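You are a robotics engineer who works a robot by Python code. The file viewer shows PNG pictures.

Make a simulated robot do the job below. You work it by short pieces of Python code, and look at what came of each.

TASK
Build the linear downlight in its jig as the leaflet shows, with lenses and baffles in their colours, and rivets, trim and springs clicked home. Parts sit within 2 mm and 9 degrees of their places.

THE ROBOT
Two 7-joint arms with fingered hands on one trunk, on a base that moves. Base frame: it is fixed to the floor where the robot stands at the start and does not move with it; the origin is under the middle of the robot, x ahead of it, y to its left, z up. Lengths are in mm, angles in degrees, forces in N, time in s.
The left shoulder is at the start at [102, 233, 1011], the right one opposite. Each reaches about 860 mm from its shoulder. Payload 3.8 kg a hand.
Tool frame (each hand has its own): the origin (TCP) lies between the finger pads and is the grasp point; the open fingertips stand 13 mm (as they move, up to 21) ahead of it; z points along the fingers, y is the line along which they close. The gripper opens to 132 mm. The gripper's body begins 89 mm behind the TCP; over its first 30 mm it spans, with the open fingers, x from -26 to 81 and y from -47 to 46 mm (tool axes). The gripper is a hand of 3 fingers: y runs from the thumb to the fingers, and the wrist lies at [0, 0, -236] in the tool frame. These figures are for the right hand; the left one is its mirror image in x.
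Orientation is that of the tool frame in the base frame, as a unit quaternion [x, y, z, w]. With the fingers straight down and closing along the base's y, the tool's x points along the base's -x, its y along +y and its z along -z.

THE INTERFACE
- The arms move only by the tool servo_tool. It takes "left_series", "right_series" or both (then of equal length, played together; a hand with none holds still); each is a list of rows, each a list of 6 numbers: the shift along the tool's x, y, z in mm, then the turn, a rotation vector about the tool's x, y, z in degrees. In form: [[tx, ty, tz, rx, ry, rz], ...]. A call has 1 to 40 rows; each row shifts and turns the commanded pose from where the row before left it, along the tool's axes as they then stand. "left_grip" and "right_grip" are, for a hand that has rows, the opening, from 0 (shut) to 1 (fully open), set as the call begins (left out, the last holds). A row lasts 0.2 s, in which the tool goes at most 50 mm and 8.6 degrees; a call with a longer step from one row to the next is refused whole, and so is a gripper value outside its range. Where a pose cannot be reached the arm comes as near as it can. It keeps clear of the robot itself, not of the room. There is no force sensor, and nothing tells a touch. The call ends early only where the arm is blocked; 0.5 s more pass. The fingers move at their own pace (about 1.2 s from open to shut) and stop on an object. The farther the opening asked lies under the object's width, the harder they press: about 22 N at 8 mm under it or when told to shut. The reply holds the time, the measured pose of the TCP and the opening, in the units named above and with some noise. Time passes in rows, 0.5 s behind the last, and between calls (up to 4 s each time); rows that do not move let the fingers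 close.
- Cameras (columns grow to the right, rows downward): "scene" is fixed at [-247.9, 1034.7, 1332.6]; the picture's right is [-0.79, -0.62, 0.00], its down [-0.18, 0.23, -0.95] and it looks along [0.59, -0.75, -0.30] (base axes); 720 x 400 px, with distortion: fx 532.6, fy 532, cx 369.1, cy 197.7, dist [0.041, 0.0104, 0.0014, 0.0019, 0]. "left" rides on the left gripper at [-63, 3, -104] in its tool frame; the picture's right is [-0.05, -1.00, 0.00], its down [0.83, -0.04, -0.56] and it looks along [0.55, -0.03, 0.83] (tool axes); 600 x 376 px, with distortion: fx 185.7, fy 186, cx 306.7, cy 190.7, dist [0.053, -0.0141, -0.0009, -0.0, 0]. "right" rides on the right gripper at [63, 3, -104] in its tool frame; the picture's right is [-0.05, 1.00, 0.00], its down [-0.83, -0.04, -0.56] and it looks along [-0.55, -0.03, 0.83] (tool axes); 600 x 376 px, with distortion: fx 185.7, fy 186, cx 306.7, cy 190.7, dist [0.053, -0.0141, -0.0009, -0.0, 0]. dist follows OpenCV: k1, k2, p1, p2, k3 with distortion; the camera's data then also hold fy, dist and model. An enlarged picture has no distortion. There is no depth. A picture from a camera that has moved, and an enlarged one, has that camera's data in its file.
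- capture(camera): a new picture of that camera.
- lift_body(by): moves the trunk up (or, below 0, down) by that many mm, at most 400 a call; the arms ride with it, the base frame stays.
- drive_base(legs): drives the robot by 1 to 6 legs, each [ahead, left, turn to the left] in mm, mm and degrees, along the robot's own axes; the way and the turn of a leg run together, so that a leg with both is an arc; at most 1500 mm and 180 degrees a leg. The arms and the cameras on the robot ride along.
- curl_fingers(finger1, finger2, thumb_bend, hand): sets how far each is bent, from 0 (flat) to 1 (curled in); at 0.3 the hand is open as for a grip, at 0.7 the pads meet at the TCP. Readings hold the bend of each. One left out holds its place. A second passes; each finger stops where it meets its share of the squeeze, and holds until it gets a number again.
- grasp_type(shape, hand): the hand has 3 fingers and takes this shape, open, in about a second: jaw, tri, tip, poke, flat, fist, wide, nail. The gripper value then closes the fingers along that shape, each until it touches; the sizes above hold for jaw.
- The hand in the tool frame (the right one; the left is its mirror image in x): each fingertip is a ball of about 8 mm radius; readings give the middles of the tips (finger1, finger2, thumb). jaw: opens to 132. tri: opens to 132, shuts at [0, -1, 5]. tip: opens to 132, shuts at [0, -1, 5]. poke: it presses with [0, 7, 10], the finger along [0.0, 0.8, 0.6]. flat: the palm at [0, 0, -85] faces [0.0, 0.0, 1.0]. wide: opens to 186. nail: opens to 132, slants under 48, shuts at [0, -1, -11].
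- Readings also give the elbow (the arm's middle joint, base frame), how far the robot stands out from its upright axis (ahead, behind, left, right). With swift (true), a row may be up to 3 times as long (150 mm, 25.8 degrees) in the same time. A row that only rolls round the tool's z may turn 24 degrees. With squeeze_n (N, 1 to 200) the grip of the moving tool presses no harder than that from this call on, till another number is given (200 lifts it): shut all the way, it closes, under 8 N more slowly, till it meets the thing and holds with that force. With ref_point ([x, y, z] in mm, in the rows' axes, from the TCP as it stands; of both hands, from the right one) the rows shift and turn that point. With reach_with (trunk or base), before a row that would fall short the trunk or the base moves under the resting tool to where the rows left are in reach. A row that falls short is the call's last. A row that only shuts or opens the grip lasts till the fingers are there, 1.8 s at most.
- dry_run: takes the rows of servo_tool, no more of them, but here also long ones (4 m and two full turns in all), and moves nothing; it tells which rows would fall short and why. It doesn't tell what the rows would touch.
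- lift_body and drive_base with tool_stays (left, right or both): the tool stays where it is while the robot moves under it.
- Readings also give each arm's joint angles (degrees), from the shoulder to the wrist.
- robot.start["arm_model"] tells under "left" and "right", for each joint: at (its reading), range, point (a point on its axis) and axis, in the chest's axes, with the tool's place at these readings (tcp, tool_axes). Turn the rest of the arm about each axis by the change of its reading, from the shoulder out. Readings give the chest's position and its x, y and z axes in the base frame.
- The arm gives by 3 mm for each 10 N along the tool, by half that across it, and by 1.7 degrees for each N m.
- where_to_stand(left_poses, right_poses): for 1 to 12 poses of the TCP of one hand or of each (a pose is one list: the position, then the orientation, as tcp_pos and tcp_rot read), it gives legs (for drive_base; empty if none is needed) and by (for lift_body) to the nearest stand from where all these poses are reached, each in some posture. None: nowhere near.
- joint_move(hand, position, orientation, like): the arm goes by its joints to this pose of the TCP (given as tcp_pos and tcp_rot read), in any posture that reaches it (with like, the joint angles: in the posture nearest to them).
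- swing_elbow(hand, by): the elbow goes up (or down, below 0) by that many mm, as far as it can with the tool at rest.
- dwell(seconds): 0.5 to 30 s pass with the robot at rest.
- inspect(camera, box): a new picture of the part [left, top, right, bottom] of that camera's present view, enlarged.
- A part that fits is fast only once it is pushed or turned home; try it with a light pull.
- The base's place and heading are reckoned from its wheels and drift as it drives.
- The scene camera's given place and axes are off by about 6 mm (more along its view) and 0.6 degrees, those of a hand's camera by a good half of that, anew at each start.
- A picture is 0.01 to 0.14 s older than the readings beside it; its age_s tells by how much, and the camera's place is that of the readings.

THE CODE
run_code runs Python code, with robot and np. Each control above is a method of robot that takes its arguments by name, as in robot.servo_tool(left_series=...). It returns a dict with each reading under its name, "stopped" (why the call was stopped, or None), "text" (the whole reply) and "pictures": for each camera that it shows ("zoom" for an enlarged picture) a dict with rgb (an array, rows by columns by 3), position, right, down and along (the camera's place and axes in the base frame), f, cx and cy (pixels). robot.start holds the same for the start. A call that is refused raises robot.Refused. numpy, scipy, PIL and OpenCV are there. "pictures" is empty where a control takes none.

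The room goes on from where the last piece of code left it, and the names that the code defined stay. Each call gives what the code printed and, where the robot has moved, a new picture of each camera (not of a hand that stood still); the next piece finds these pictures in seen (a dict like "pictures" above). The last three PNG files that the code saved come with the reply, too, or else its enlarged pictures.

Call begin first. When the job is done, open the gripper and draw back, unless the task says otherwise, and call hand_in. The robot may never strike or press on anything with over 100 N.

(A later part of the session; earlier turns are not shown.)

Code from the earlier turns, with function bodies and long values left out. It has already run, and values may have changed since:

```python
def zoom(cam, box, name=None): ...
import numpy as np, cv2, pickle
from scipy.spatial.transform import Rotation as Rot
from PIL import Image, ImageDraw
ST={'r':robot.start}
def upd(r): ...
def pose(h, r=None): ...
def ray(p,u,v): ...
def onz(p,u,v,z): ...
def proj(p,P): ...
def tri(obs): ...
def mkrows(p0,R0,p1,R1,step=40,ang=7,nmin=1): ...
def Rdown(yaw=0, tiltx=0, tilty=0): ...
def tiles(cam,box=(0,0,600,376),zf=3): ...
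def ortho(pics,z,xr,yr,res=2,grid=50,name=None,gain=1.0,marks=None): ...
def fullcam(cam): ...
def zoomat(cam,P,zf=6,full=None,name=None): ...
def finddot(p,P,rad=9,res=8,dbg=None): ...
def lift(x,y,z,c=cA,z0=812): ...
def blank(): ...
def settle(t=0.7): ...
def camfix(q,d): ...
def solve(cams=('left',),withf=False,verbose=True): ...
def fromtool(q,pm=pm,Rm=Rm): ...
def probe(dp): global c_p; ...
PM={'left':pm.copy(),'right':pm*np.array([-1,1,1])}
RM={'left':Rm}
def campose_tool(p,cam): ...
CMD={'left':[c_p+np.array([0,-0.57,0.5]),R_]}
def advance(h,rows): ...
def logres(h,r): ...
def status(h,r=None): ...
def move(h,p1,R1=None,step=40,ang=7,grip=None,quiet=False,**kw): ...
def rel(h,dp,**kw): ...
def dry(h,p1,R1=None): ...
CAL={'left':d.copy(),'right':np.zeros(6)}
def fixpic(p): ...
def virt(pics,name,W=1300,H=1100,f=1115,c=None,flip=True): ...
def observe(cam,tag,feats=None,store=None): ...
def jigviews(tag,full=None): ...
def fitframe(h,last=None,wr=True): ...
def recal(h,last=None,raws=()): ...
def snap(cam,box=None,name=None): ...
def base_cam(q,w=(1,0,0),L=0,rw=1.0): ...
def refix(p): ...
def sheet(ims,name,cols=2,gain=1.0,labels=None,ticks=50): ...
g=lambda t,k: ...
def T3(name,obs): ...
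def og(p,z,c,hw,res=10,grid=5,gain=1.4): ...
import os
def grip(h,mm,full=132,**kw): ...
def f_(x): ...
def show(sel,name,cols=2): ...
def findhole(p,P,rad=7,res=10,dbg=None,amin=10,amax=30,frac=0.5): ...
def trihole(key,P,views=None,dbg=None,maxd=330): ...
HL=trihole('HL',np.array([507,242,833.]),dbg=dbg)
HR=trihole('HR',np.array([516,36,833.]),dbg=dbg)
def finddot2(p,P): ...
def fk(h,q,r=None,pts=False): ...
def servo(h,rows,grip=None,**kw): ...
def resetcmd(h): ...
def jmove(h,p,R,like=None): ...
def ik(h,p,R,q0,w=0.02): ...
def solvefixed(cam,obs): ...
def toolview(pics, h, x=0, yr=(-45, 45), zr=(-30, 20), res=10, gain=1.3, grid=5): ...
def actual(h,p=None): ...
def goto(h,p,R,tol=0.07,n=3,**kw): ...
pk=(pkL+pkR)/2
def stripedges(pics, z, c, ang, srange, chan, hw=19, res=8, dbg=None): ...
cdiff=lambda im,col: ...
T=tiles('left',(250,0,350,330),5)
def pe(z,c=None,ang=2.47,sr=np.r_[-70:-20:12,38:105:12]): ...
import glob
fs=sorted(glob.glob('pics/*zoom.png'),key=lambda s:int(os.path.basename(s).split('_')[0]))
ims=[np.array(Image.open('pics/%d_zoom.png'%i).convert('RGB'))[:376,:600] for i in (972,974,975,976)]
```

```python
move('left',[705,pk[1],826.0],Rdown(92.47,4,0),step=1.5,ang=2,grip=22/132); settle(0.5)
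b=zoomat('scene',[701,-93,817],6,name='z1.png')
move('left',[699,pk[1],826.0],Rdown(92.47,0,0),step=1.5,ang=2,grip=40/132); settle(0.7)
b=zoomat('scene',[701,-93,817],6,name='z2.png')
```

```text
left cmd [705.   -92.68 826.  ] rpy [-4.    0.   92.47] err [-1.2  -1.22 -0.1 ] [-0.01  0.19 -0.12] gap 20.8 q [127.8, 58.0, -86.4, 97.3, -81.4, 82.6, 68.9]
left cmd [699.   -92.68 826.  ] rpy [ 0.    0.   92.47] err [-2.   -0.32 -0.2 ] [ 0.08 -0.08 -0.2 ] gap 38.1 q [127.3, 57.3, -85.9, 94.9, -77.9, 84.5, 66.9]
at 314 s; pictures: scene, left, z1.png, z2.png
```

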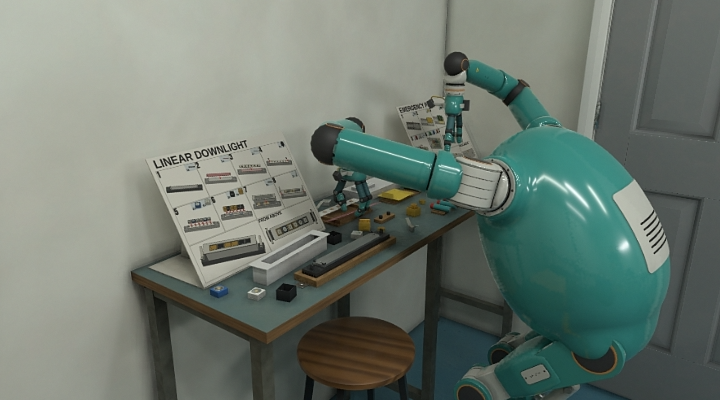

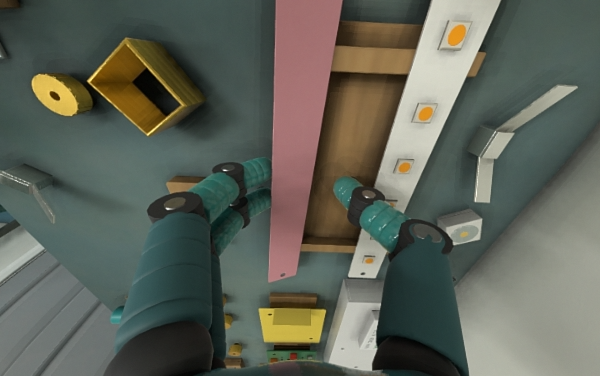

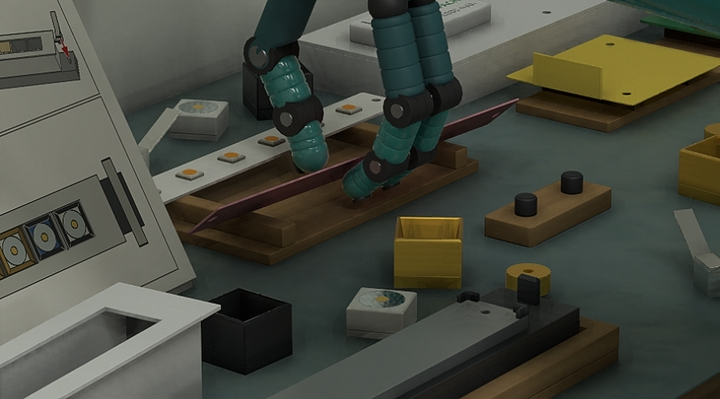

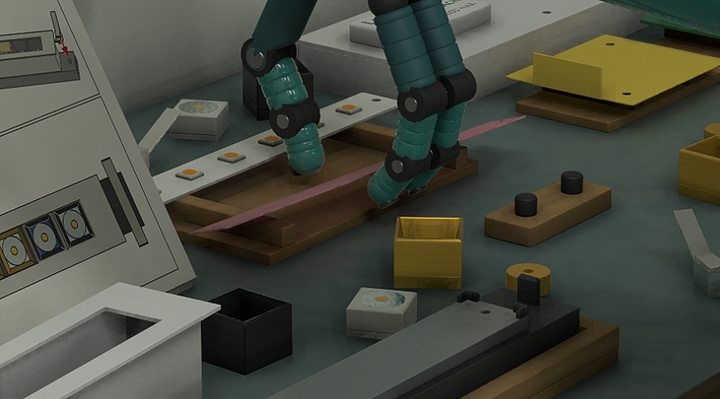

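```python
a=zoomat('left',[690,-93,822],4,name='z1.png')
b=zoomat('left',[697,-196,820],6,name='z2.png')
c=zoomat('scene',[690,-93,820],6,name='z3.png')
```

```text
at 314 s; pictures: z1.png, z2.png, z3.png
```

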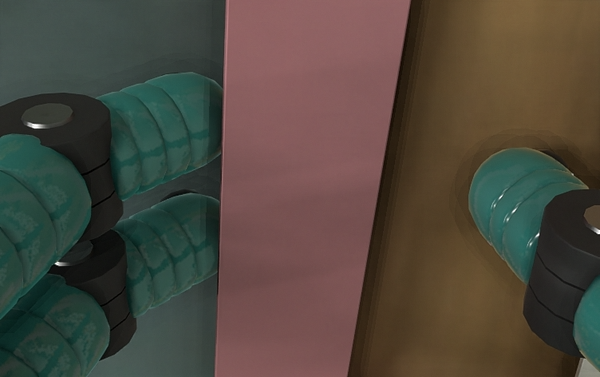

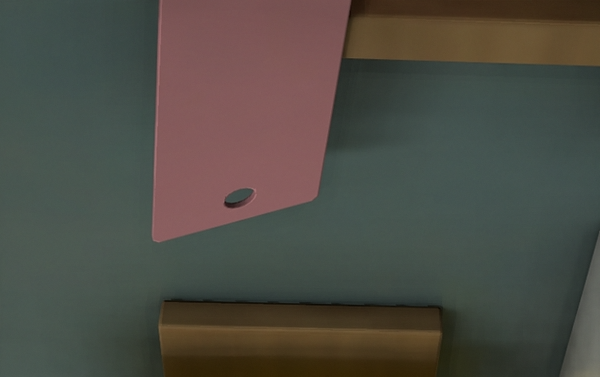

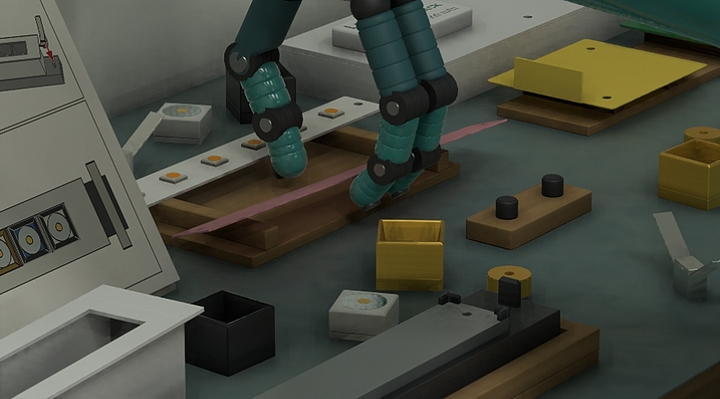

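```python
move('left',[700,pk[1],822.5],step=2,quiet=True)
grip('left',49); settle(0.7)
c=zoomat('scene',[690,-93,820],6,name='z3.png')
```

```text
gap 46.6 [[-11.5, 31.8, 6.0], [12.1, 31.6, 5.1], [-0.1, -33.2, 4.5]] [0.55, 0.55, 0.56]
at 316 s; pictures: scene, left, z3.png
```

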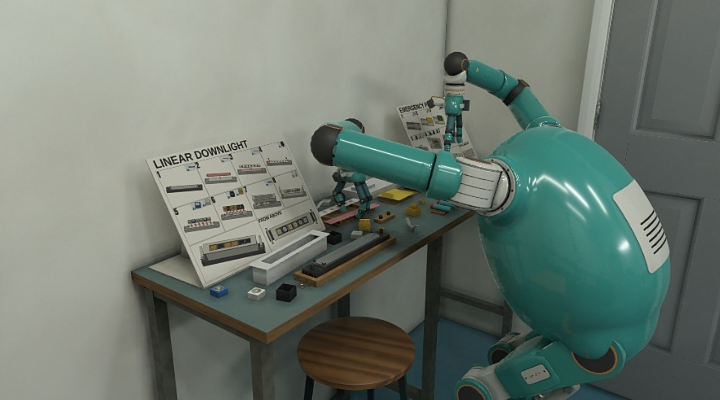

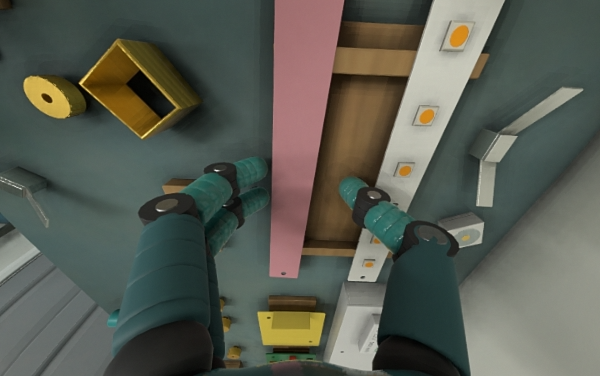

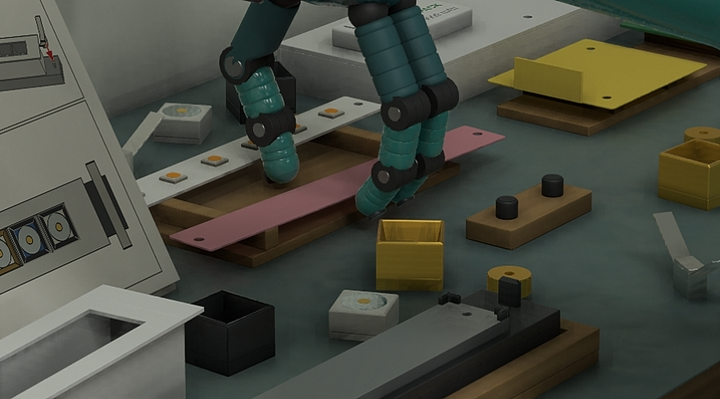

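```python
rel('left',[-3,0,0],quiet=True); rel('left',[0,0,60],step=15,quiet=True)
r=upd(robot.grasp_type(shape='nail',hand='left')); grip('left',40,squeeze_n=200)
move('left',[691,-92,880],Rdown(92.47)); settle()
full=snap('left')
def holeat(cam,P,full=None,rad=9,**kw):
    p=zoomat(cam,P,6,full); f=findhole(p,P,rad=rad,**kw)
    return None if f is None else f[1]
a=holeat('left',[686,10,817.5],full); b=holeat('left',[696,-196,817.5],full); print(a,b)
E=pe(817.5,c=[691,-92.7],sr=np.r_[-95:105:15])
```

```text
gap 38.8 [[-11.7, 27.5, -10.8], [11.8, 27.3, -11.2], [0.6, -29.6, -11.8]] [0.62, 0.63, 0.45]
left cmd [691. -92. 880.] rpy [ 0.    0.   92.47] err [-1.4 -0.1 -0.2] [ 0.   -0.16 -0.12] gap 38.8 q [132.6, 59.1, -82.6, 94.8, -73.8, 90.9, 67.2]
Traceback (most recent call last):
  File "code64", line 9, in <module>
    a=holeat('left',[686,10,817.5],full); b=holeat('left',[696,-196,817.5],full); print(a,b)
  File "code64", line 7, in holeat
    p=zoomat(cam,P,6,full); f=findhole(p,P,rad=rad,**kw)
                              ~~~~~~~~^^^^^^^^^^^^^^^^^^
  File "code40", line 4, in findhole
    im=ortho(p,P[2],(P[0]-rad,P[0]+rad),(P[1]-rad,P[1]+rad),res,grid=0).astype(np.float32)
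       ~~~~~^^^^^^^^^^^^^^^^^^^^^^^^^^^^^^^^^^^^^^^^^^^^^^^^^^^^^^^^^^^
  File "code10", line 29, in ortho
    for p in pics:
             ^^^^
TypeError: 'NoneType' object is not iterable
at 322 s; pictures: scene, left
```

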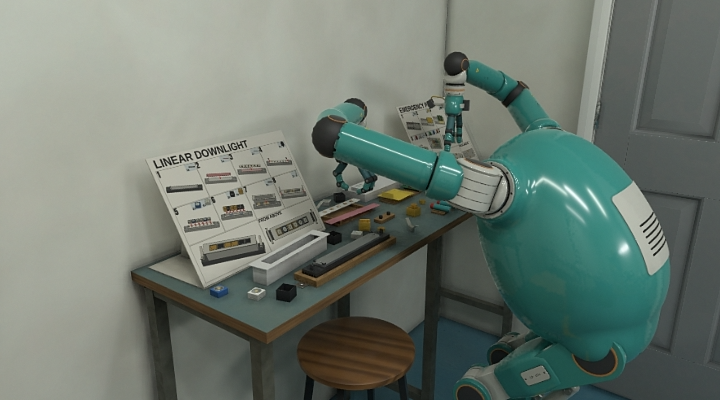

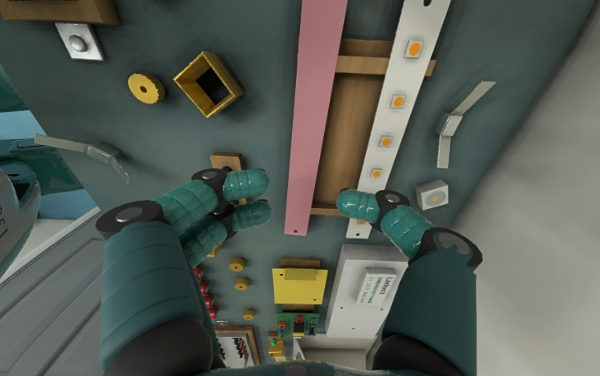

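```python
def holeat(cam,P,full=None,rad=9,**kw):
    p=zoomat(cam,P,6,full)
    f=None if p is None else findhole(p,P,rad=rad,**kw)
    return None if f is None else f[1]
move('left',[690,-68,880],Rdown(92.47)); settle()
full=snap('left')
a=holeat('left',[686,10,817.5],full); b=holeat('left',[693,-196,817.5],full); print(a,b)
E=pe(817.5,c=[690,-92.7],sr=np.r_[-95:105:15])
blank()
```

```text
left cmd [690. -68. 880.] rpy [ 0.    0.   92.47] err [-1.  -1.1 -0.2] [ 0.   -0.16 -0.2 ] gap 38.8 q [131.7, 62.7, -82.3, 96.6, -73.9, 91.1, 65.2]
None [ 688.02 -195.22  817.5 ]
[[-95.   -80.   -65.   -50.   -35.   -20.    -5.    10.    25.    40.    55.    70.    85.   100.  ]
 [ -8.3    6.42   7.42   6.32   8.48   2.63   1.49   0.43  -0.68  -1.82  -2.89  -7.44  -7.3   -7.25]
 [ 16.6   12.85  14.84  12.65  16.96  27.79  27.86  27.89  27.87  27.91  27.91  14.89  14.61  14.5 ]]
at 324 s; pictures: scene, left, b.png
```

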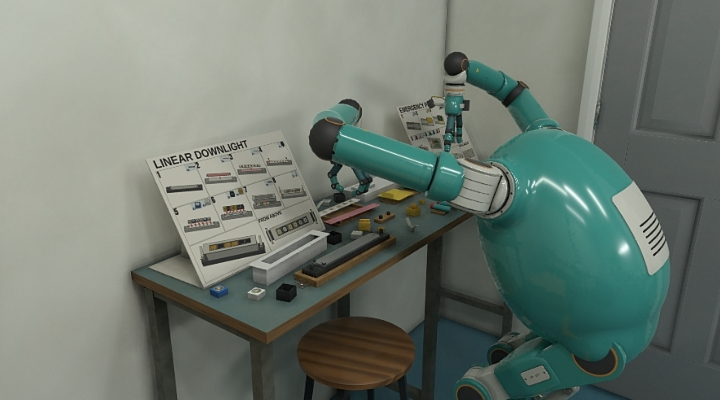

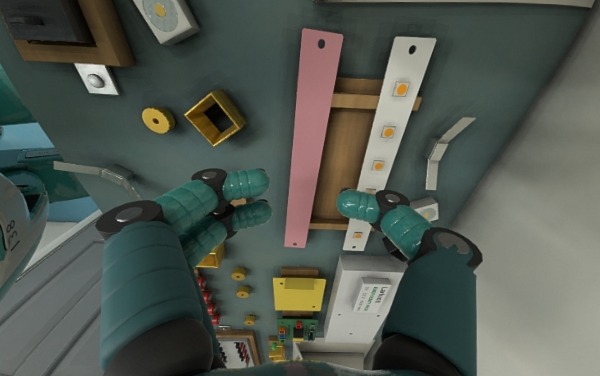

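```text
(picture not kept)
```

```python
a=holeat('left',[694.3,11.5,817.5]); print(a,b)
pk=(a+b)/2; pang=np.degrees(np.arctan2(b[0]-a[0],a[1]-b[1])); print(pk,pang,np.linalg.norm(a-b))
move('left',[pk[0]-0.5,pk[1],835],Rdown(90+pang),step=15)
move('left',[pk[0]-0.5,pk[1],811.3],step=6); settle(0.5)
E=pe(817.5,c=pk,ang=pang)
c=zoomat('scene',[690,-93,820],6,name='z1.png')
grip('left',0,squeeze_n=5); r=settle(0.5); print(r['left_finger_gap'],r['left_fingertips'])
E=pe(817.5,c=pk,ang=pang)
c=zoomat('scene',[690,-93,820],6,name='z2.png')
c=zoomat('left',[690,-93,820],4,name='z3.png')
```

```text
[694.32  11.72 817.5 ] [ 688.02 -195.22  817.5 ]
[691.17 -91.75 817.5 ] -1.7430513682280957 207.02720515038564
left cmd [690.67 -91.75 835.  ] rpy [ 0.    0.   88.26] err [-0.17  0.55  0.1 ] [ 0.    0.16 -0.04] gap 38.8 q [128.0, 58.6, -83.4, 96.6, -77.5, 87.2, 64.0]
left cmd [690.67 -91.75 811.3 ] rpy [ 0.    0.   88.26] err [-0.17 -0.95  1.3 ] [ 0.    0.16 -0.04] gap 38.8 q [125.4, 58.0, -85.0, 97.3, -79.5, 84.1, 64.4]
[[-70.   -58.   -46.   -34.   -22.    38.    50.    62.    74.    86.    98.  ]
 [ -0.13  -0.1   -0.05  -0.02  -0.01   0.18   0.22   0.22   0.2    0.24   0.3 ]
 [ 27.84  27.73  27.66  27.71  27.76  27.8   27.62  27.65  27.67  27.71  27.61]]
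gap 18.3 [[-12.5, 16.4, -10.7], [12.3, 15.8, -11.5], [-0.6, -19.2, -11.7]] [0.71, 0.71, 0.52]
16.8 [[-12.6, 15.5, -10.7], [11.5, 13.7, -11.8], [-0.1, -19.4, -11.8]]
[[-70.   -58.   -46.   -34.   -22.    38.    50.    62.    74.    86.    98.  ]
 [  0.93   1.05   1.17   1.3    1.43   2.08   2.2    2.28   2.45   2.61   2.69]
 [ 27.72  27.64  27.63  27.62  27.65  27.65  27.62  27.68  27.58  27.5   27.56]]
at 329 s; pictures: scene, left, z1.png, z2.png, z3.png
```

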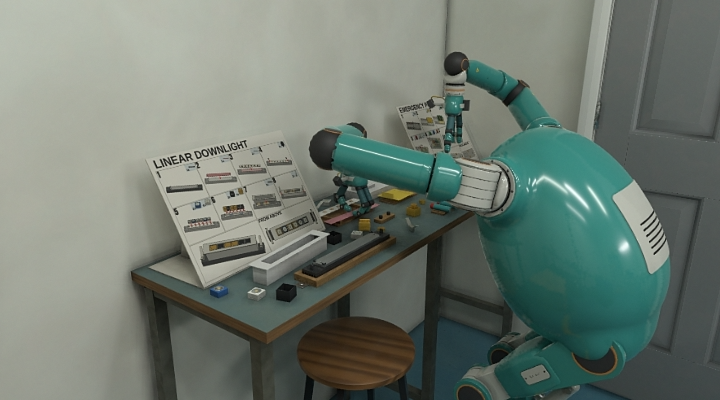

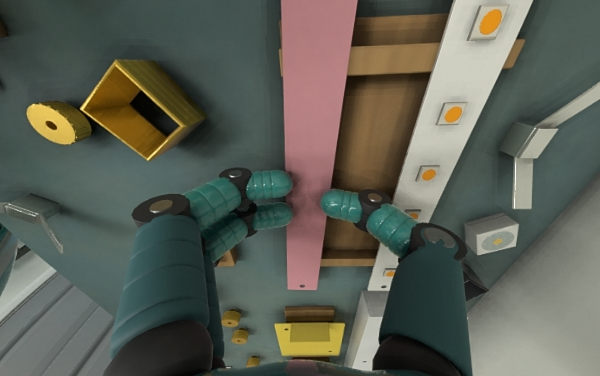

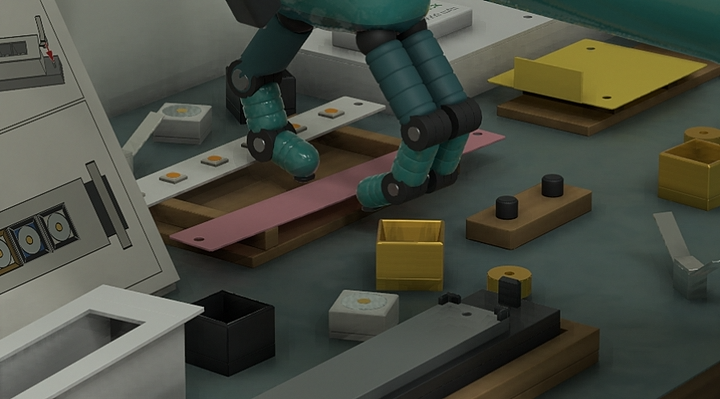

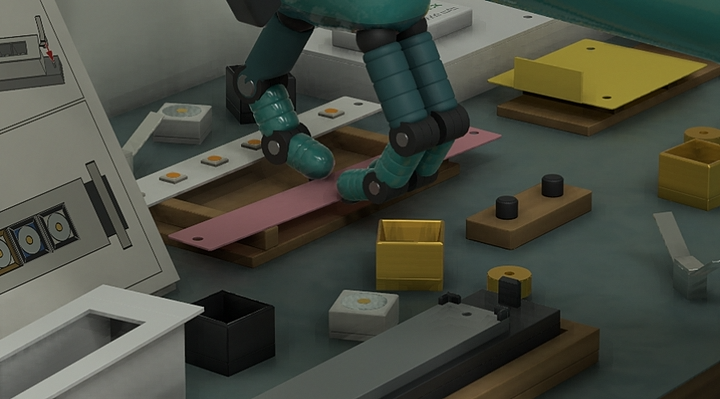

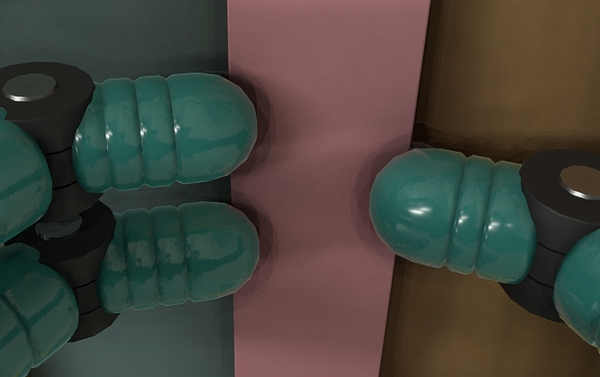

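```python
rel('left',[0,0,8],step=4); r=settle(0.5); print(r['left_finger_gap'],r['left_fingertips'])
E=pe(824.5,c=pk+[1.5,0,0],ang=pang+0.5)
c=zoomat('scene',[690,-93,820],6,name='z2.png')
```

```text
left cmd [690.67 -91.75 819.3 ] rpy [ 0.    0.   88.26] err [ 1.33 -1.25  0.6 ] [ 0.08  0.08 -0.04] gap 16.7 q [126.1, 58.2, -84.5, 97.2, -79.0, 85.0, 64.3]
16.7 [[-12.6, 15.5, -10.7], [11.5, 13.7, -11.8], [-0.1, -19.4, -11.8]]
[[-70.   -58.   -46.   -34.   -22.    38.    50.    62.    74.    86.    98.  ]
 [  0.4    0.39   0.37   0.4    0.41   0.46   0.5    0.54   0.45   0.48   0.48]
 [ 27.89  27.81  27.79  27.78  27.85  27.86  27.72  27.62  27.8   27.72  27.72]]
at 330 s; pictures: scene, left, z2.png
```

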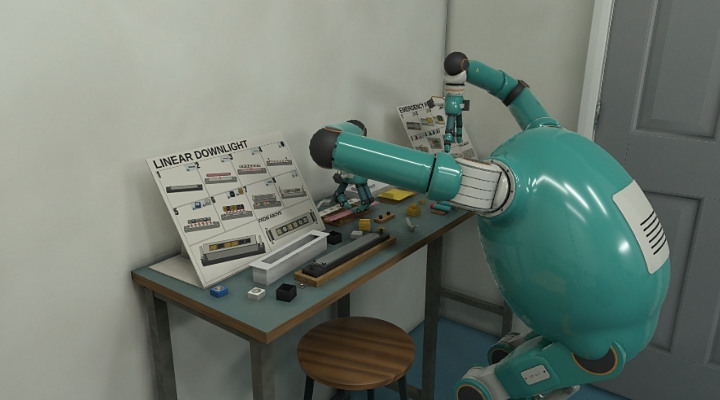

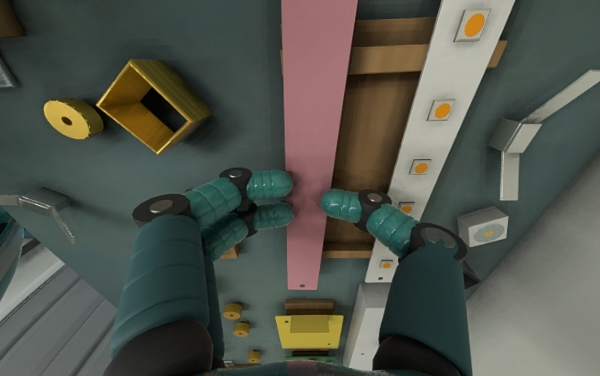

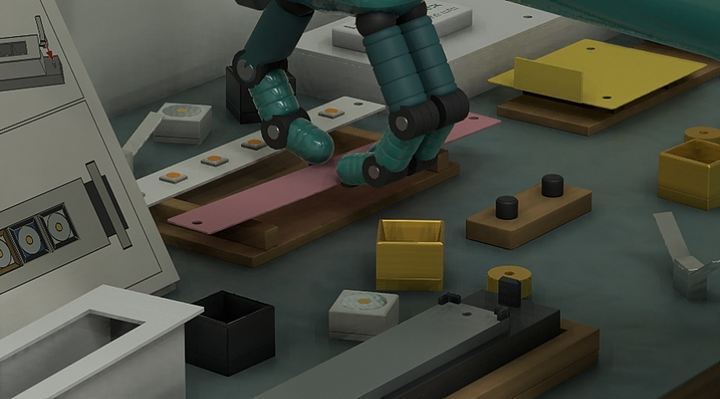

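```python
RH=Rdown(90)
def tohand(p,h=None):
    # camera pose in the hand frame H (base-like axes when the tool is at Rdown(90)), origin at the TCP
    cam=p['cam']; raw=dict(p['raw']); 
    raw['position']=RH.apply(PM[cam]); raw['right'],raw['down'],raw['along']=(RH*RM[cam]).as_matrix().T
    o=camfix(raw,CAL[cam]); o['rgb']=p['rgb']; return o
def inhand_strip(zH,c0=(2.4,0),a0=0.5,sr=np.r_[-70:-20:8,38:100:8]):
    T=[tohand(p) for p in tiles('left',(250,0,350,330),5)]
    E=stripedges(T,zH,c0,a0,sr,cdiff); w=E[:,2]-E[:,1]; ok=np.abs(w-np.median(w))<0.4
    k=np.polyfit(E[ok,0],(E[ok,1]+E[ok,2])/2,1); kw=np.polyfit(E[ok,0],w[ok],1)
    ang=a0+np.degrees(k[0]); cx=c0[0]+k[1]
    P=np.array([cx+103.5*np.sin(np.radians(ang)),-103.5,zH]); f=None
    for p in T[::-1]:
        f=findhole(p,P,rad=8)
        if f: break
    cy=f[1][1]+103.5 if f else None
    print('in hand: x',round(cx,2),'y',cy,'ang',round(ang,3),'width',kw[1],'dw/100mm',kw[0]*100,'n',ok.sum())
    return np.array([cx,cy if f else 0,zH]),ang
rel('left',[0,0,70],step=10,quiet=True); settle(0.5)
cH,aH=inhand_strip(5.6)
move('left',[600,-60,890],Rdown(90),step=20,quiet=True)
JC=(HL+HR)/2; JA=np.degrees(np.arctan2(HR[0]-HL[0],HL[1]-HR[1]))
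def toolfor(c,a,cH,aH):
    R=Rot.from_euler('z',a-aH,degrees=True); return np.array(c)-R.apply(cH),Rdown(90+a-aH)
p,R=toolfor([JC[0],JC[1],870],JA,cH,aH)
move('left',[p[0],p[1],890],R,step=20)
move('right',[516,-200,960],Rdown(270))
move('right',[516,-30,885],Rdown(270))
settle(); cH,aH=inhand_strip(5.6)
```

```text
in hand: x 2.46 y None ang 0.506 width 27.641721099517838 dw/100mm -0.03351348418446567 n 15
left cmd [508.8  138.87 890.  ] rpy [ 0.    0.   92.02] err [-0.2   0.83  2.3 ] [ 0.   0.  -0.4] gap 15.6 q [126.7, 115.0, -75.1, 133.9, -66.4, 94.1, 50.6]
right cmd [ 516. -200.  960.] rpy [  0.   0. -90.] err [ 0.5  1.6 -1.9] [0.08 0.24 0.24] gap 132.0 q [137.4, 45.3, -62.6, 112.3, -64.3, 100.7, -78.0]
right cmd [516. -30. 885.] rpy [  0.   0. -90.] err [ 1.   1.6 -0.3] [ 0.16 -0.16 -0.  ] gap 132.0 q [138.7, 15.9, -71.9, 86.6, -76.0, 93.5, -78.3]
in hand: x 2.79 y 0.03161425576520571 ang 0.515 width 27.722794220304607 dw/100mm -0.07580555131516119 n 15
at 341 s; pictures: scene, right, left, 1086_zoom.png, 1087_zoom.png, 1088_zoom.png
```

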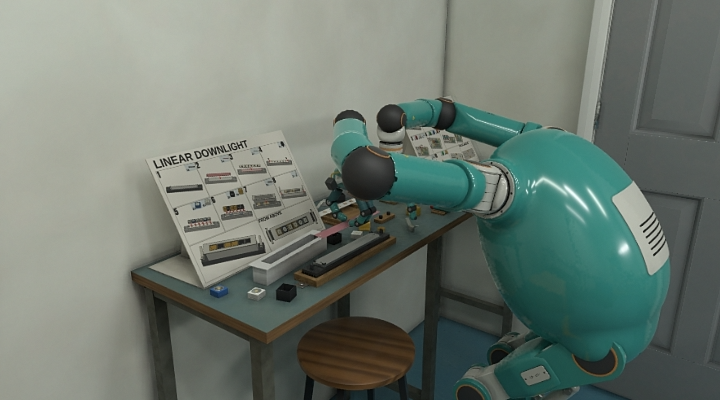

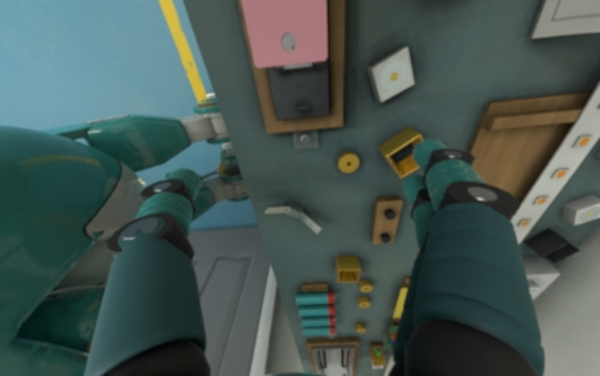

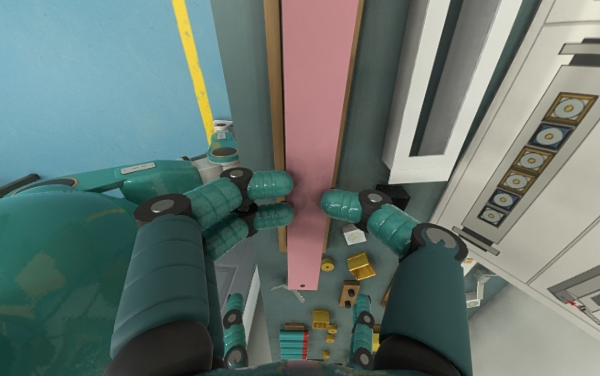

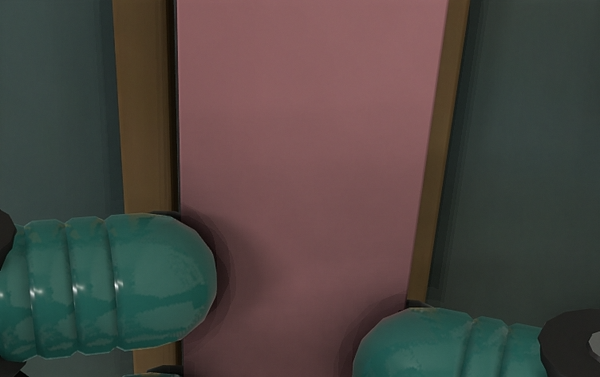

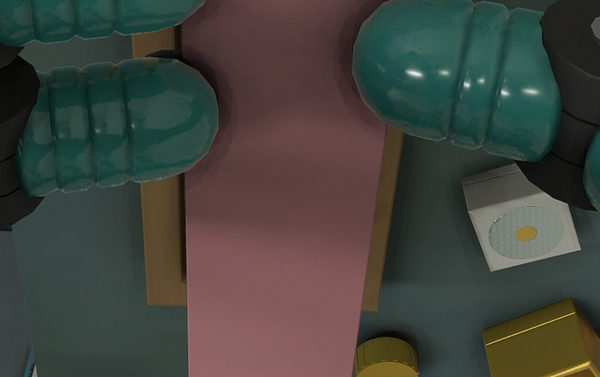

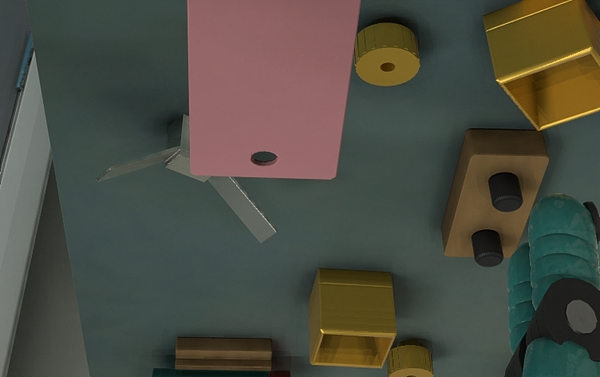

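```python
ZP=832.2
p,R=toolfor([JC[0],JC[1],ZP+10.5],JA,cH,aH)
ua=np.array([np.sin(np.radians(JA)),-np.cos(np.radians(JA)),0]); na=np.array([np.cos(np.radians(JA)),np.sin(np.radians(JA)),0])
goto('left',p-13*ua,R,step=10)
settle(0.5)
hR=holeat('right',[HR[0],HR[1],ZP]); print('sink hole by right cam',hR)
sR=holeat('right',np.r_[HR[:2],ZP+10.5]-13*ua,rad=6); print('pad hole by right cam',sR, sR+13*ua-hR)
a=zoomat('right',HR+[0,4,0],6,name='z1.png')
def plateedges(T,sr=np.r_[-70:-25:8,45:85:8],z=None):
    z=z or ZP
    a=np.radians(JA); ts=np.arange(-22,22,1/8); out=[]
    for s in sr:
        for p in T:
            P=np.array([JC[0],JC[1],z])+np.outer(ts,na)[None]+((s+np.linspace(-2,2,7))[:,None,None]*ua)
            uv=proj(p,P.reshape(-1,3)).astype(np.float32); h,w=p['rgb'].shape[:2]
            if uv.min()<1 or uv[:,0].max()>w-2 or uv[:,1].max()>h-2: continue
            im=cv2.remap(p['rgb'],uv[:,0].reshape(7,-1),uv[:,1].reshape(7,-1),cv2.INTER_LINEAR).astype(float).mean(0)[:,1]
            gr=np.gradient(cv2.GaussianBlur(im[None],(0,0),1.0)[0]); es=[]
            for sg in (-1,1):
                idx=np.where((sg*ts>15)&(sg*ts<18.5))[0]; i=idx[np.argmax(-sg*gr[idx])]
                wgt=np.clip(-sg*gr[i-2:i+3],0,None); es.append((ts[i-2:i+3]*wgt).sum()/max(wgt.sum(),1e-9))
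            out.append((s,es[0],es[1])); break
    return np.array(out)
def lr(E): print(np.c_[E[:,0],(E[:,1]+E[:,2])/2,E[:,2]-E[:,1]].T)
T=tiles('left',(250,0,350,330),5)
lr(plateedges(T)); lr(stripedges(T,ZP+10.5,JC,JA,np.r_[-78:-35:8,30:85:8],cdiff))
ortho(T,ZP,(490,535),(20,230),5,grid=10,name='o1.png',gain=1.3)
```

```text
goto left [507.9  151.81 837.1 ] rot err [-0.28 -0.2   0.3 ] pos est [-0.22  0.1   0.03] q [124.8, 117.7, -85.6, 136.8, -74.6, 84.9, 48.2]
sink hole by right cam None
Traceback (most recent call last):
  File "code69", line 8, in <module>
    sR=holeat('right',np.r_[HR[:2],ZP+10.5]-13*ua,rad=6); print('pad hole by right cam',sR, sR+13*ua-hR)
                                                                                            ~~~~~~~~^~~
TypeError: unsupported operand type(s) for -: 'float' and 'NoneType'
at 345 s; pictures: scene, left, 1101_zoom.png, 1103_zoom.png
```

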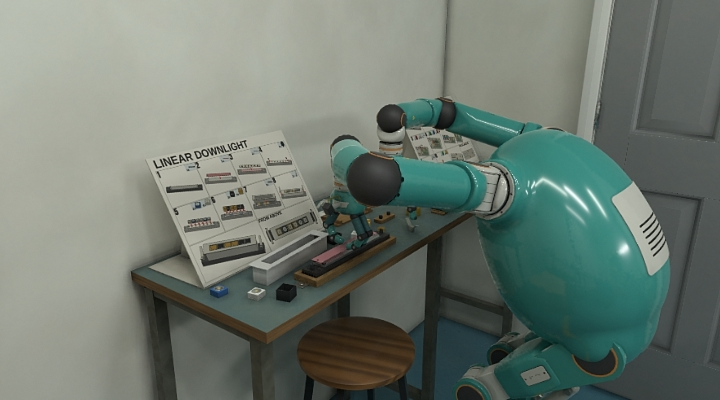

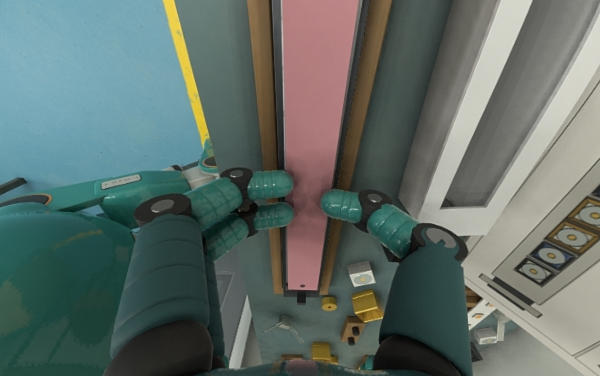

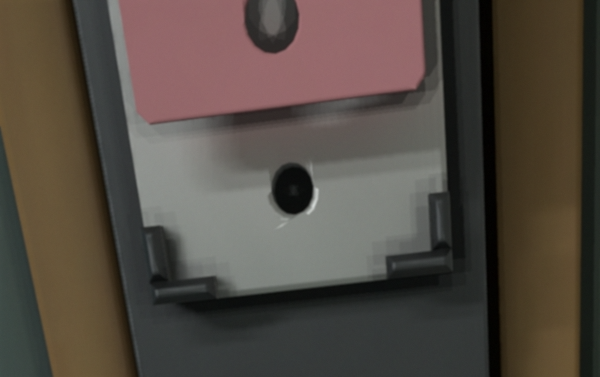

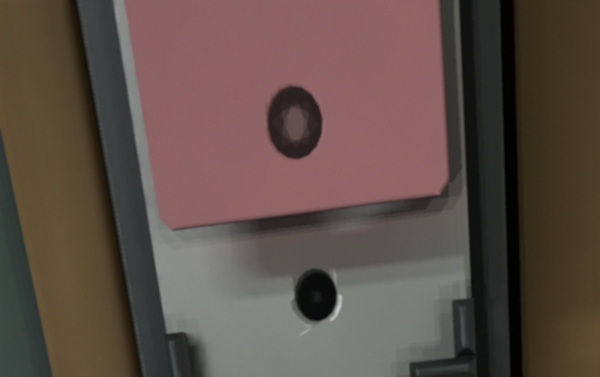

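```python
hR=holeat('right',[HR[0],HR[1],ZP],rad=4.5,frac=0.8); print('sink hole by right cam',hR)
sR=holeat('right',np.r_[HR[:2],ZP+10.5]-13*ua,rad=5); print('pad hole by right cam',sR, sR+13*ua-hR)
def plateedges(T,sr=np.r_[-70:-25:8,45:85:8],z=None):
    z=z or ZP
    ts=np.arange(-22,22,1/8); out=[]
    for s in sr:
        for p in T:
            P=np.array([JC[0],JC[1],z])+np.outer(ts,na)[None]+((s+np.linspace(-2,2,7))[:,None,None]*ua)
            uv=proj(p,P.reshape(-1,3)).astype(np.float32); h,w=p['rgb'].shape[:2]
            if uv.min()<1 or uv[:,0].max()>w-2 or uv[:,1].max()>h-2: continue
            im=cv2.remap(p['rgb'],uv[:,0].reshape(7,-1),uv[:,1].reshape(7,-1),cv2.INTER_LINEAR).astype(float).mean(0)[:,1]
            gr=np.gradient(cv2.GaussianBlur(im[None],(0,0),1.0)[0]); es=[]
            for sg in (-1,1):
                idx=np.where((sg*ts>15)&(sg*ts<18.5))[0]; i=idx[np.argmax(-sg*gr[idx])]
                wgt=np.clip(-sg*gr[i-2:i+3],0,None); es.append((ts[i-2:i+3]*wgt).sum()/max(wgt.sum(),1e-9))
            out.append((s,es[0],es[1])); break
    return np.array(out)
def lr(E): print(np.c_[E[:,0],(E[:,1]+E[:,2])/2,E[:,2]-E[:,1]].T)
T=tiles('left',(250,0,350,330),5)
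lr(plateedges(T)); lr(stripedges(T,ZP+10.5,JC,JA,np.r_[-78:-35:8,30:85:8],cdiff))
ortho(T,ZP,(490,535),(20,240),5,grid=10,name='o1.png',gain=1.3)
```

```text
sink hole by right cam [515.13  35.31 832.2 ]
pad hole by right cam [514.64  47.75 842.7 ] [ 0.08 -0.55 10.5 ]
[[-70.   -62.   -54.   -46.   -38.   -30.    45.    53.    61.    69.    77.  ]
 [  0.27  -0.39  -0.37  -0.34  -0.32  -0.3    0.24   0.23   0.23   0.22   0.22]
 [ 32.98  31.66  31.71  31.79  31.84  31.89  33.08  33.09  33.08  33.1   33.09]]
[[-78.   -70.   -62.   -54.   -46.   -38.    30.    38.    46.    54.    62.    70.    78.  ]
 [ -0.57  -0.51  -0.48  -0.44  -0.37  -0.35   0.01   0.05   0.1    0.12   0.14   0.2    0.25]
 [ 27.71  27.72  27.72  27.73  27.71  27.71  27.76  27.82  27.74  27.77  27.8   27.81  27.81]]
at 345 s; pictures: o1.png
```

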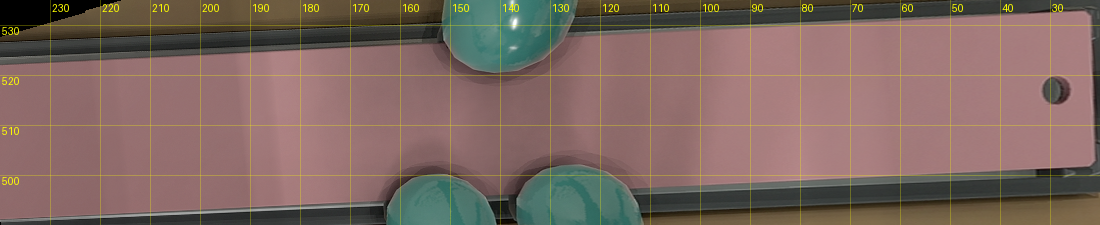

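```python
def nudge(h,dp,drot=(0,0,0),**kw):
    p,R=CMD[h]
    return move(h,p+np.array(dp,float),Rot.from_rotvec(np.radians(drot))*R,quiet=True,**kw)
def strip_err(ztop,plate0=None,W=27.72):
    T=tiles('left',(250,0,350,330),5)
    Pl=plateedges(T); w=Pl[:,2]-Pl[:,1]; ok=np.abs(w-33.05)<0.35
    E=stripedges(T,ztop,JC,JA,np.r_[-70:-20:8,36:85:8],cdiff); w=E[:,2]-E[:,1]; ok2=np.abs(w-np.median(w))<0.3
    k=np.polyfit(E[ok2,0],(E[ok2,1]+E[ok2,2])/2,1)
    s=Pl[ok,0]
    if ok.sum()>3 and s.min()<0<s.max(): kp=np.polyfit(s,(Pl[ok,1]+Pl[ok,2])/2,1)
    elif ok.sum()>0: kp=np.array([0,np.mean((Pl[ok,1]+Pl[ok,2])/2)])
    else: kp=np.array([0,0.]); print('no plate edges')
    sR=holeat('right',np.r_[HR[:2],ztop],rad=5,amin=8)
    tp,Ra=actual('left'); tilt=np.degrees((Ra*Rdown(90+JA-aH).inv()).as_rotvec())
    print('lat %.2f ang %.2f width %.2f nplate %d'%(k[1]-kp[1],np.degrees(k[0]-kp[0]),np.median(w),ok.sum()),'right hole',None if sR is None else (sR-hR)[:2],'tool rot',tilt)
    return k[1]-kp[1],np.degrees(k[0]-kp[0]),None if sR is None else sR-hR,tilt
nudge('left',13*ua+0.4*na+[0,0.55,-3],[0.15,0.1,-0.2],step=5); settle(0.5)
e=strip_err(ZP+7.5)
a=zoomat('right',HR+[0,0,0],6,name='z1.png')
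```

```text
lat 0.20 ang -0.11 width 27.82 nplate 9 right hole [-0.01 -0.19] tool rot [-0.26 -0.25 -0.05]
at 347 s; pictures: scene, left, z1.png
```

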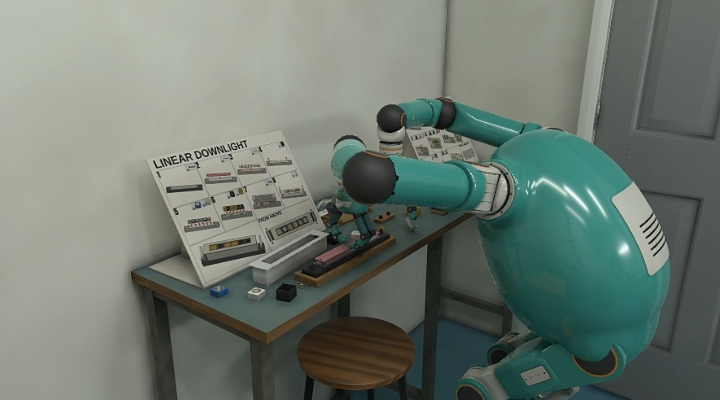

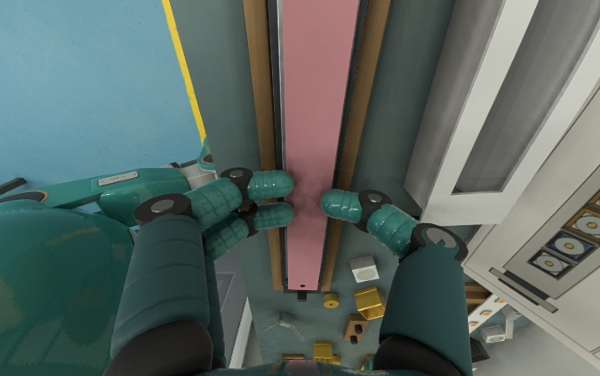

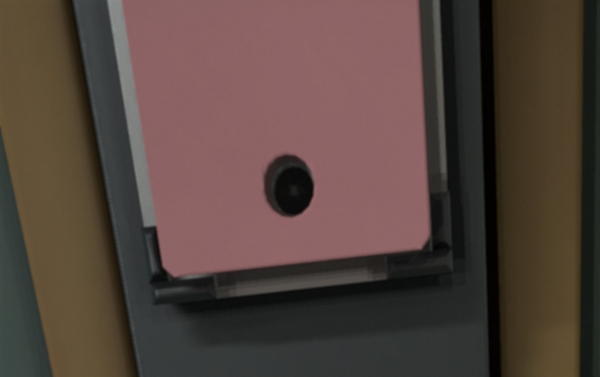

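```python
nudge('left',-0.15*na+[0,0.15,-2],[0.1,0.1,0.05],step=2); settle(0.5)
e=strip_err(ZP+5.5)
nudge('left',[0,0,-1.8],step=1); settle(0.5)
e=strip_err(ZP+3.7)
a=zoomat('right',HR+[0,0,0],6,name='z1.png'); b=zoomat('scene',HL,6,name='z2.png')
```

```text
lat 0.26 ang -0.09 width 27.80 nplate 9 right hole [0.16 0.05] tool rot [ 0.11  0.09 -0.11]
lat 0.33 ang -0.09 width 27.81 nplate 11 right hole [0.17 0.09] tool rot [ 0.14  0.05 -0.08]
at 349 s; pictures: scene, left, z1.png, z2.png
```

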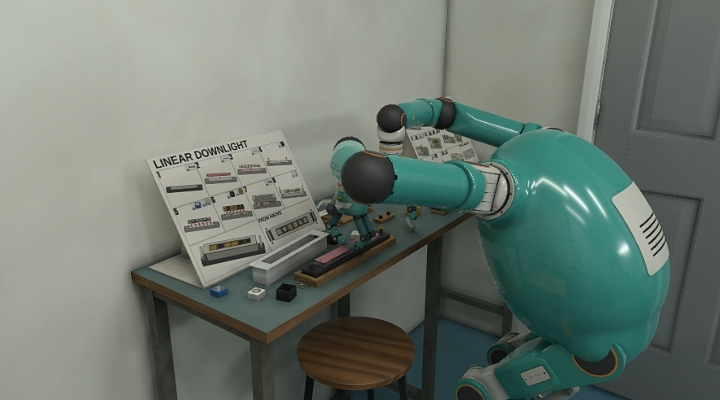

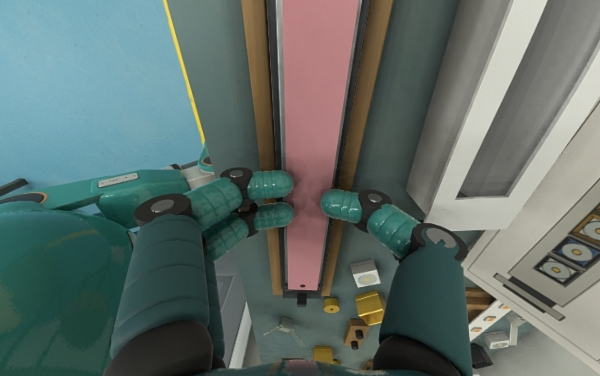

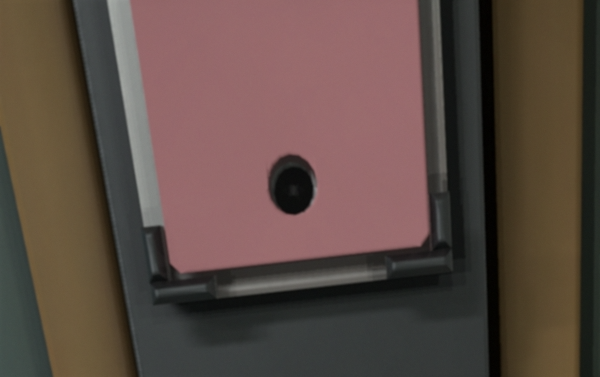

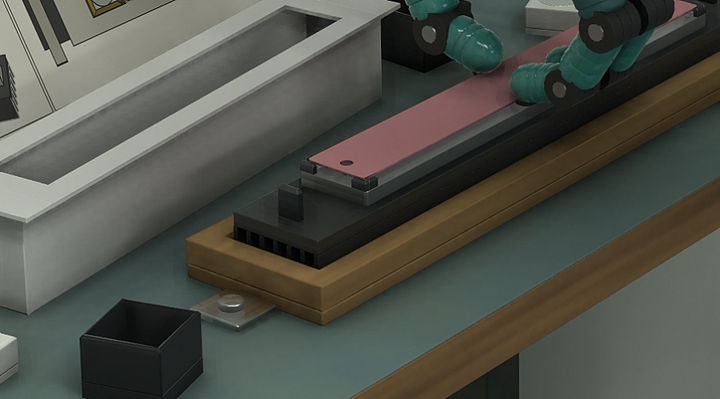

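```python
nudge('left',-0.3*na+[0,0,-1.3],step=1); settle(0.5)
e=strip_err(ZP+2.4); print(ST['r']['left_fingertips'])
a=zoomat('right',HR+[0,0,0],6,name='z1.png'); b=zoomat('scene',HL,6)
Image.fromarray(cv2.resize(b['rgb'][100:240,260:500],None,fx=3,fy=3,interpolation=cv2.INTER_CUBIC)).save('z2.png')
```

```text
lat 0.26 ang -0.06 width 27.81 nplate 11 right hole [0.13 0.09] tool rot [ 0.14  0.01 -0.14]
[[-11.5, 15.3, -11.1], [11.5, 13.7, -11.8], [-0.1, -19.4, -11.8]]
at 350 s; pictures: scene, z1.png, z2.png
```

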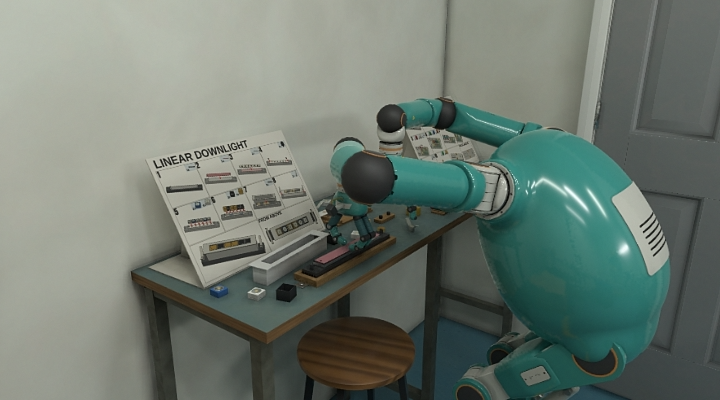

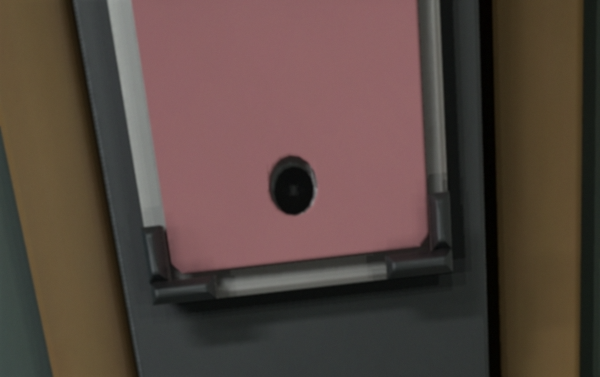

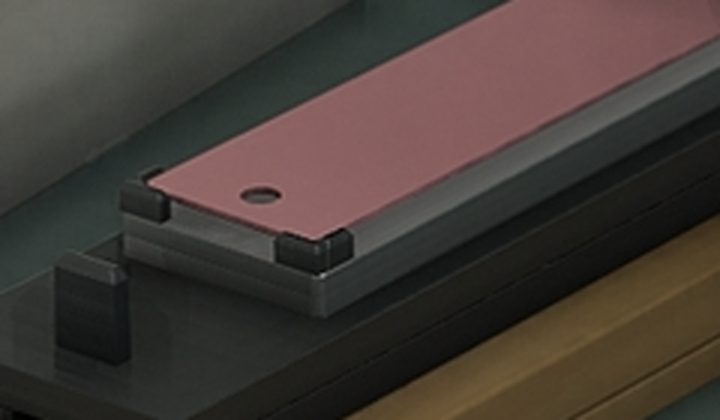

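```python
grip('left',33); settle(0.5)
rel('left',[0,0,25],step=5,quiet=True); settle(0.5)
e=strip_err(ZP+1.0)
a=zoomat('right',HR+[0,0,0],6,name='z1.png'); b=zoomat('scene',HL,6)
Image.fromarray(cv2.resize(b['rgb'][100:240,260:500],None,fx=3,fy=3,interpolation=cv2.INTER_CUBIC)).save('z2.png')
```

```text
gap 33.0 [[-11.8, 25.0, -10.9], [12.4, 24.1, -10.8], [-0.1, -24.9, -12.1]] [0.65, 0.65, 0.47]
lat 0.30 ang 0.01 width 27.85 nplate 11 right hole [0.27 0.1 ] tool rot [ 0.16  0.05 -0.1 ]
at 354 s; pictures: scene, left, z1.png, z2.png
```

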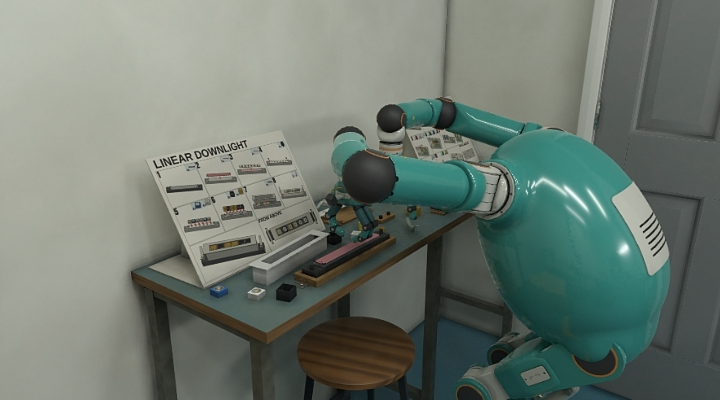

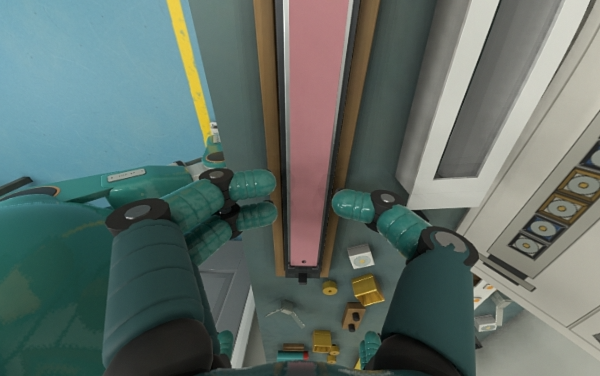

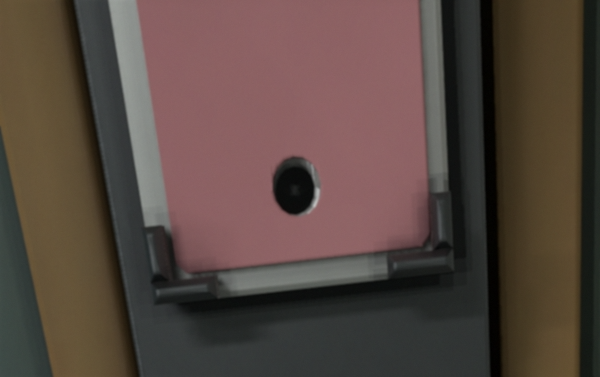

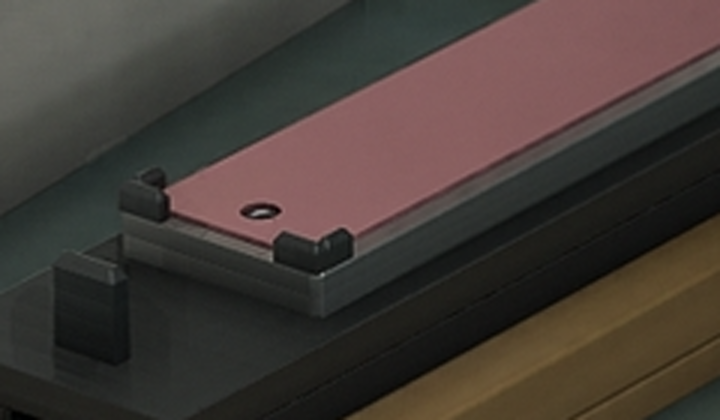

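```python
A,B=g('g4','S2'),g('g2','S2')
s2a=T3('wing tip far',[(A,510,116),(B,169,263)]); s2b=T3('wing tip near',[(A,510,184),(B,171,239)])
s2c=T3('other tip far',[(A,67,103),(B,426,265)]); s2d=T3('other tip near',[(A,74,171),(B,432,242)])
c1=T3('top',[(A,258,119),(B,321,218),(g('g3','S2'),392,148)]); c2=T3('top',[(A,358,121),(B,262,218),(g('g3','S2'),350,258)])
c3=T3('top',[(A,362,184),(B,263,194),(g('g3','S2'),291,256)]); c4=T3('top',[(A,261,181),(B,323,194),(g('g3','S2'),328,146)])
T3('bottom',[(B,258,153),(g('g3','S2'),248,233)]); T3('bottom',[(B,318,153),(g('g3','S2'),284,128)])
```

```text
wing tip far [819.02 -91.08 829.57] [0.4 0.4]
wing tip near [809.56 -91.33 829.01] [0.39 0.39]
other tip far [817.32 -24.67 829.34] [0.09 0.09]
other tip near [807.96 -24.85 829.  ] [0.05 0.05]
top [818.11 -49.39 815.71] [0.33 0.27 0.48]
top [818.57 -65.45 815.86] [0.28 0.18 0.38]
top [809.37 -65.99 815.14] [0.39 0.46 0.61]
top [808.88 -49.76 814.97] [0.38 0.68 0.46]
bottom [809.5  -65.76 801.59] [0.5 0.5]
bottom [809.13 -49.29 801.49] [0.29 0.29]
at 354 s; pictures: none, as the robot has not moved
```

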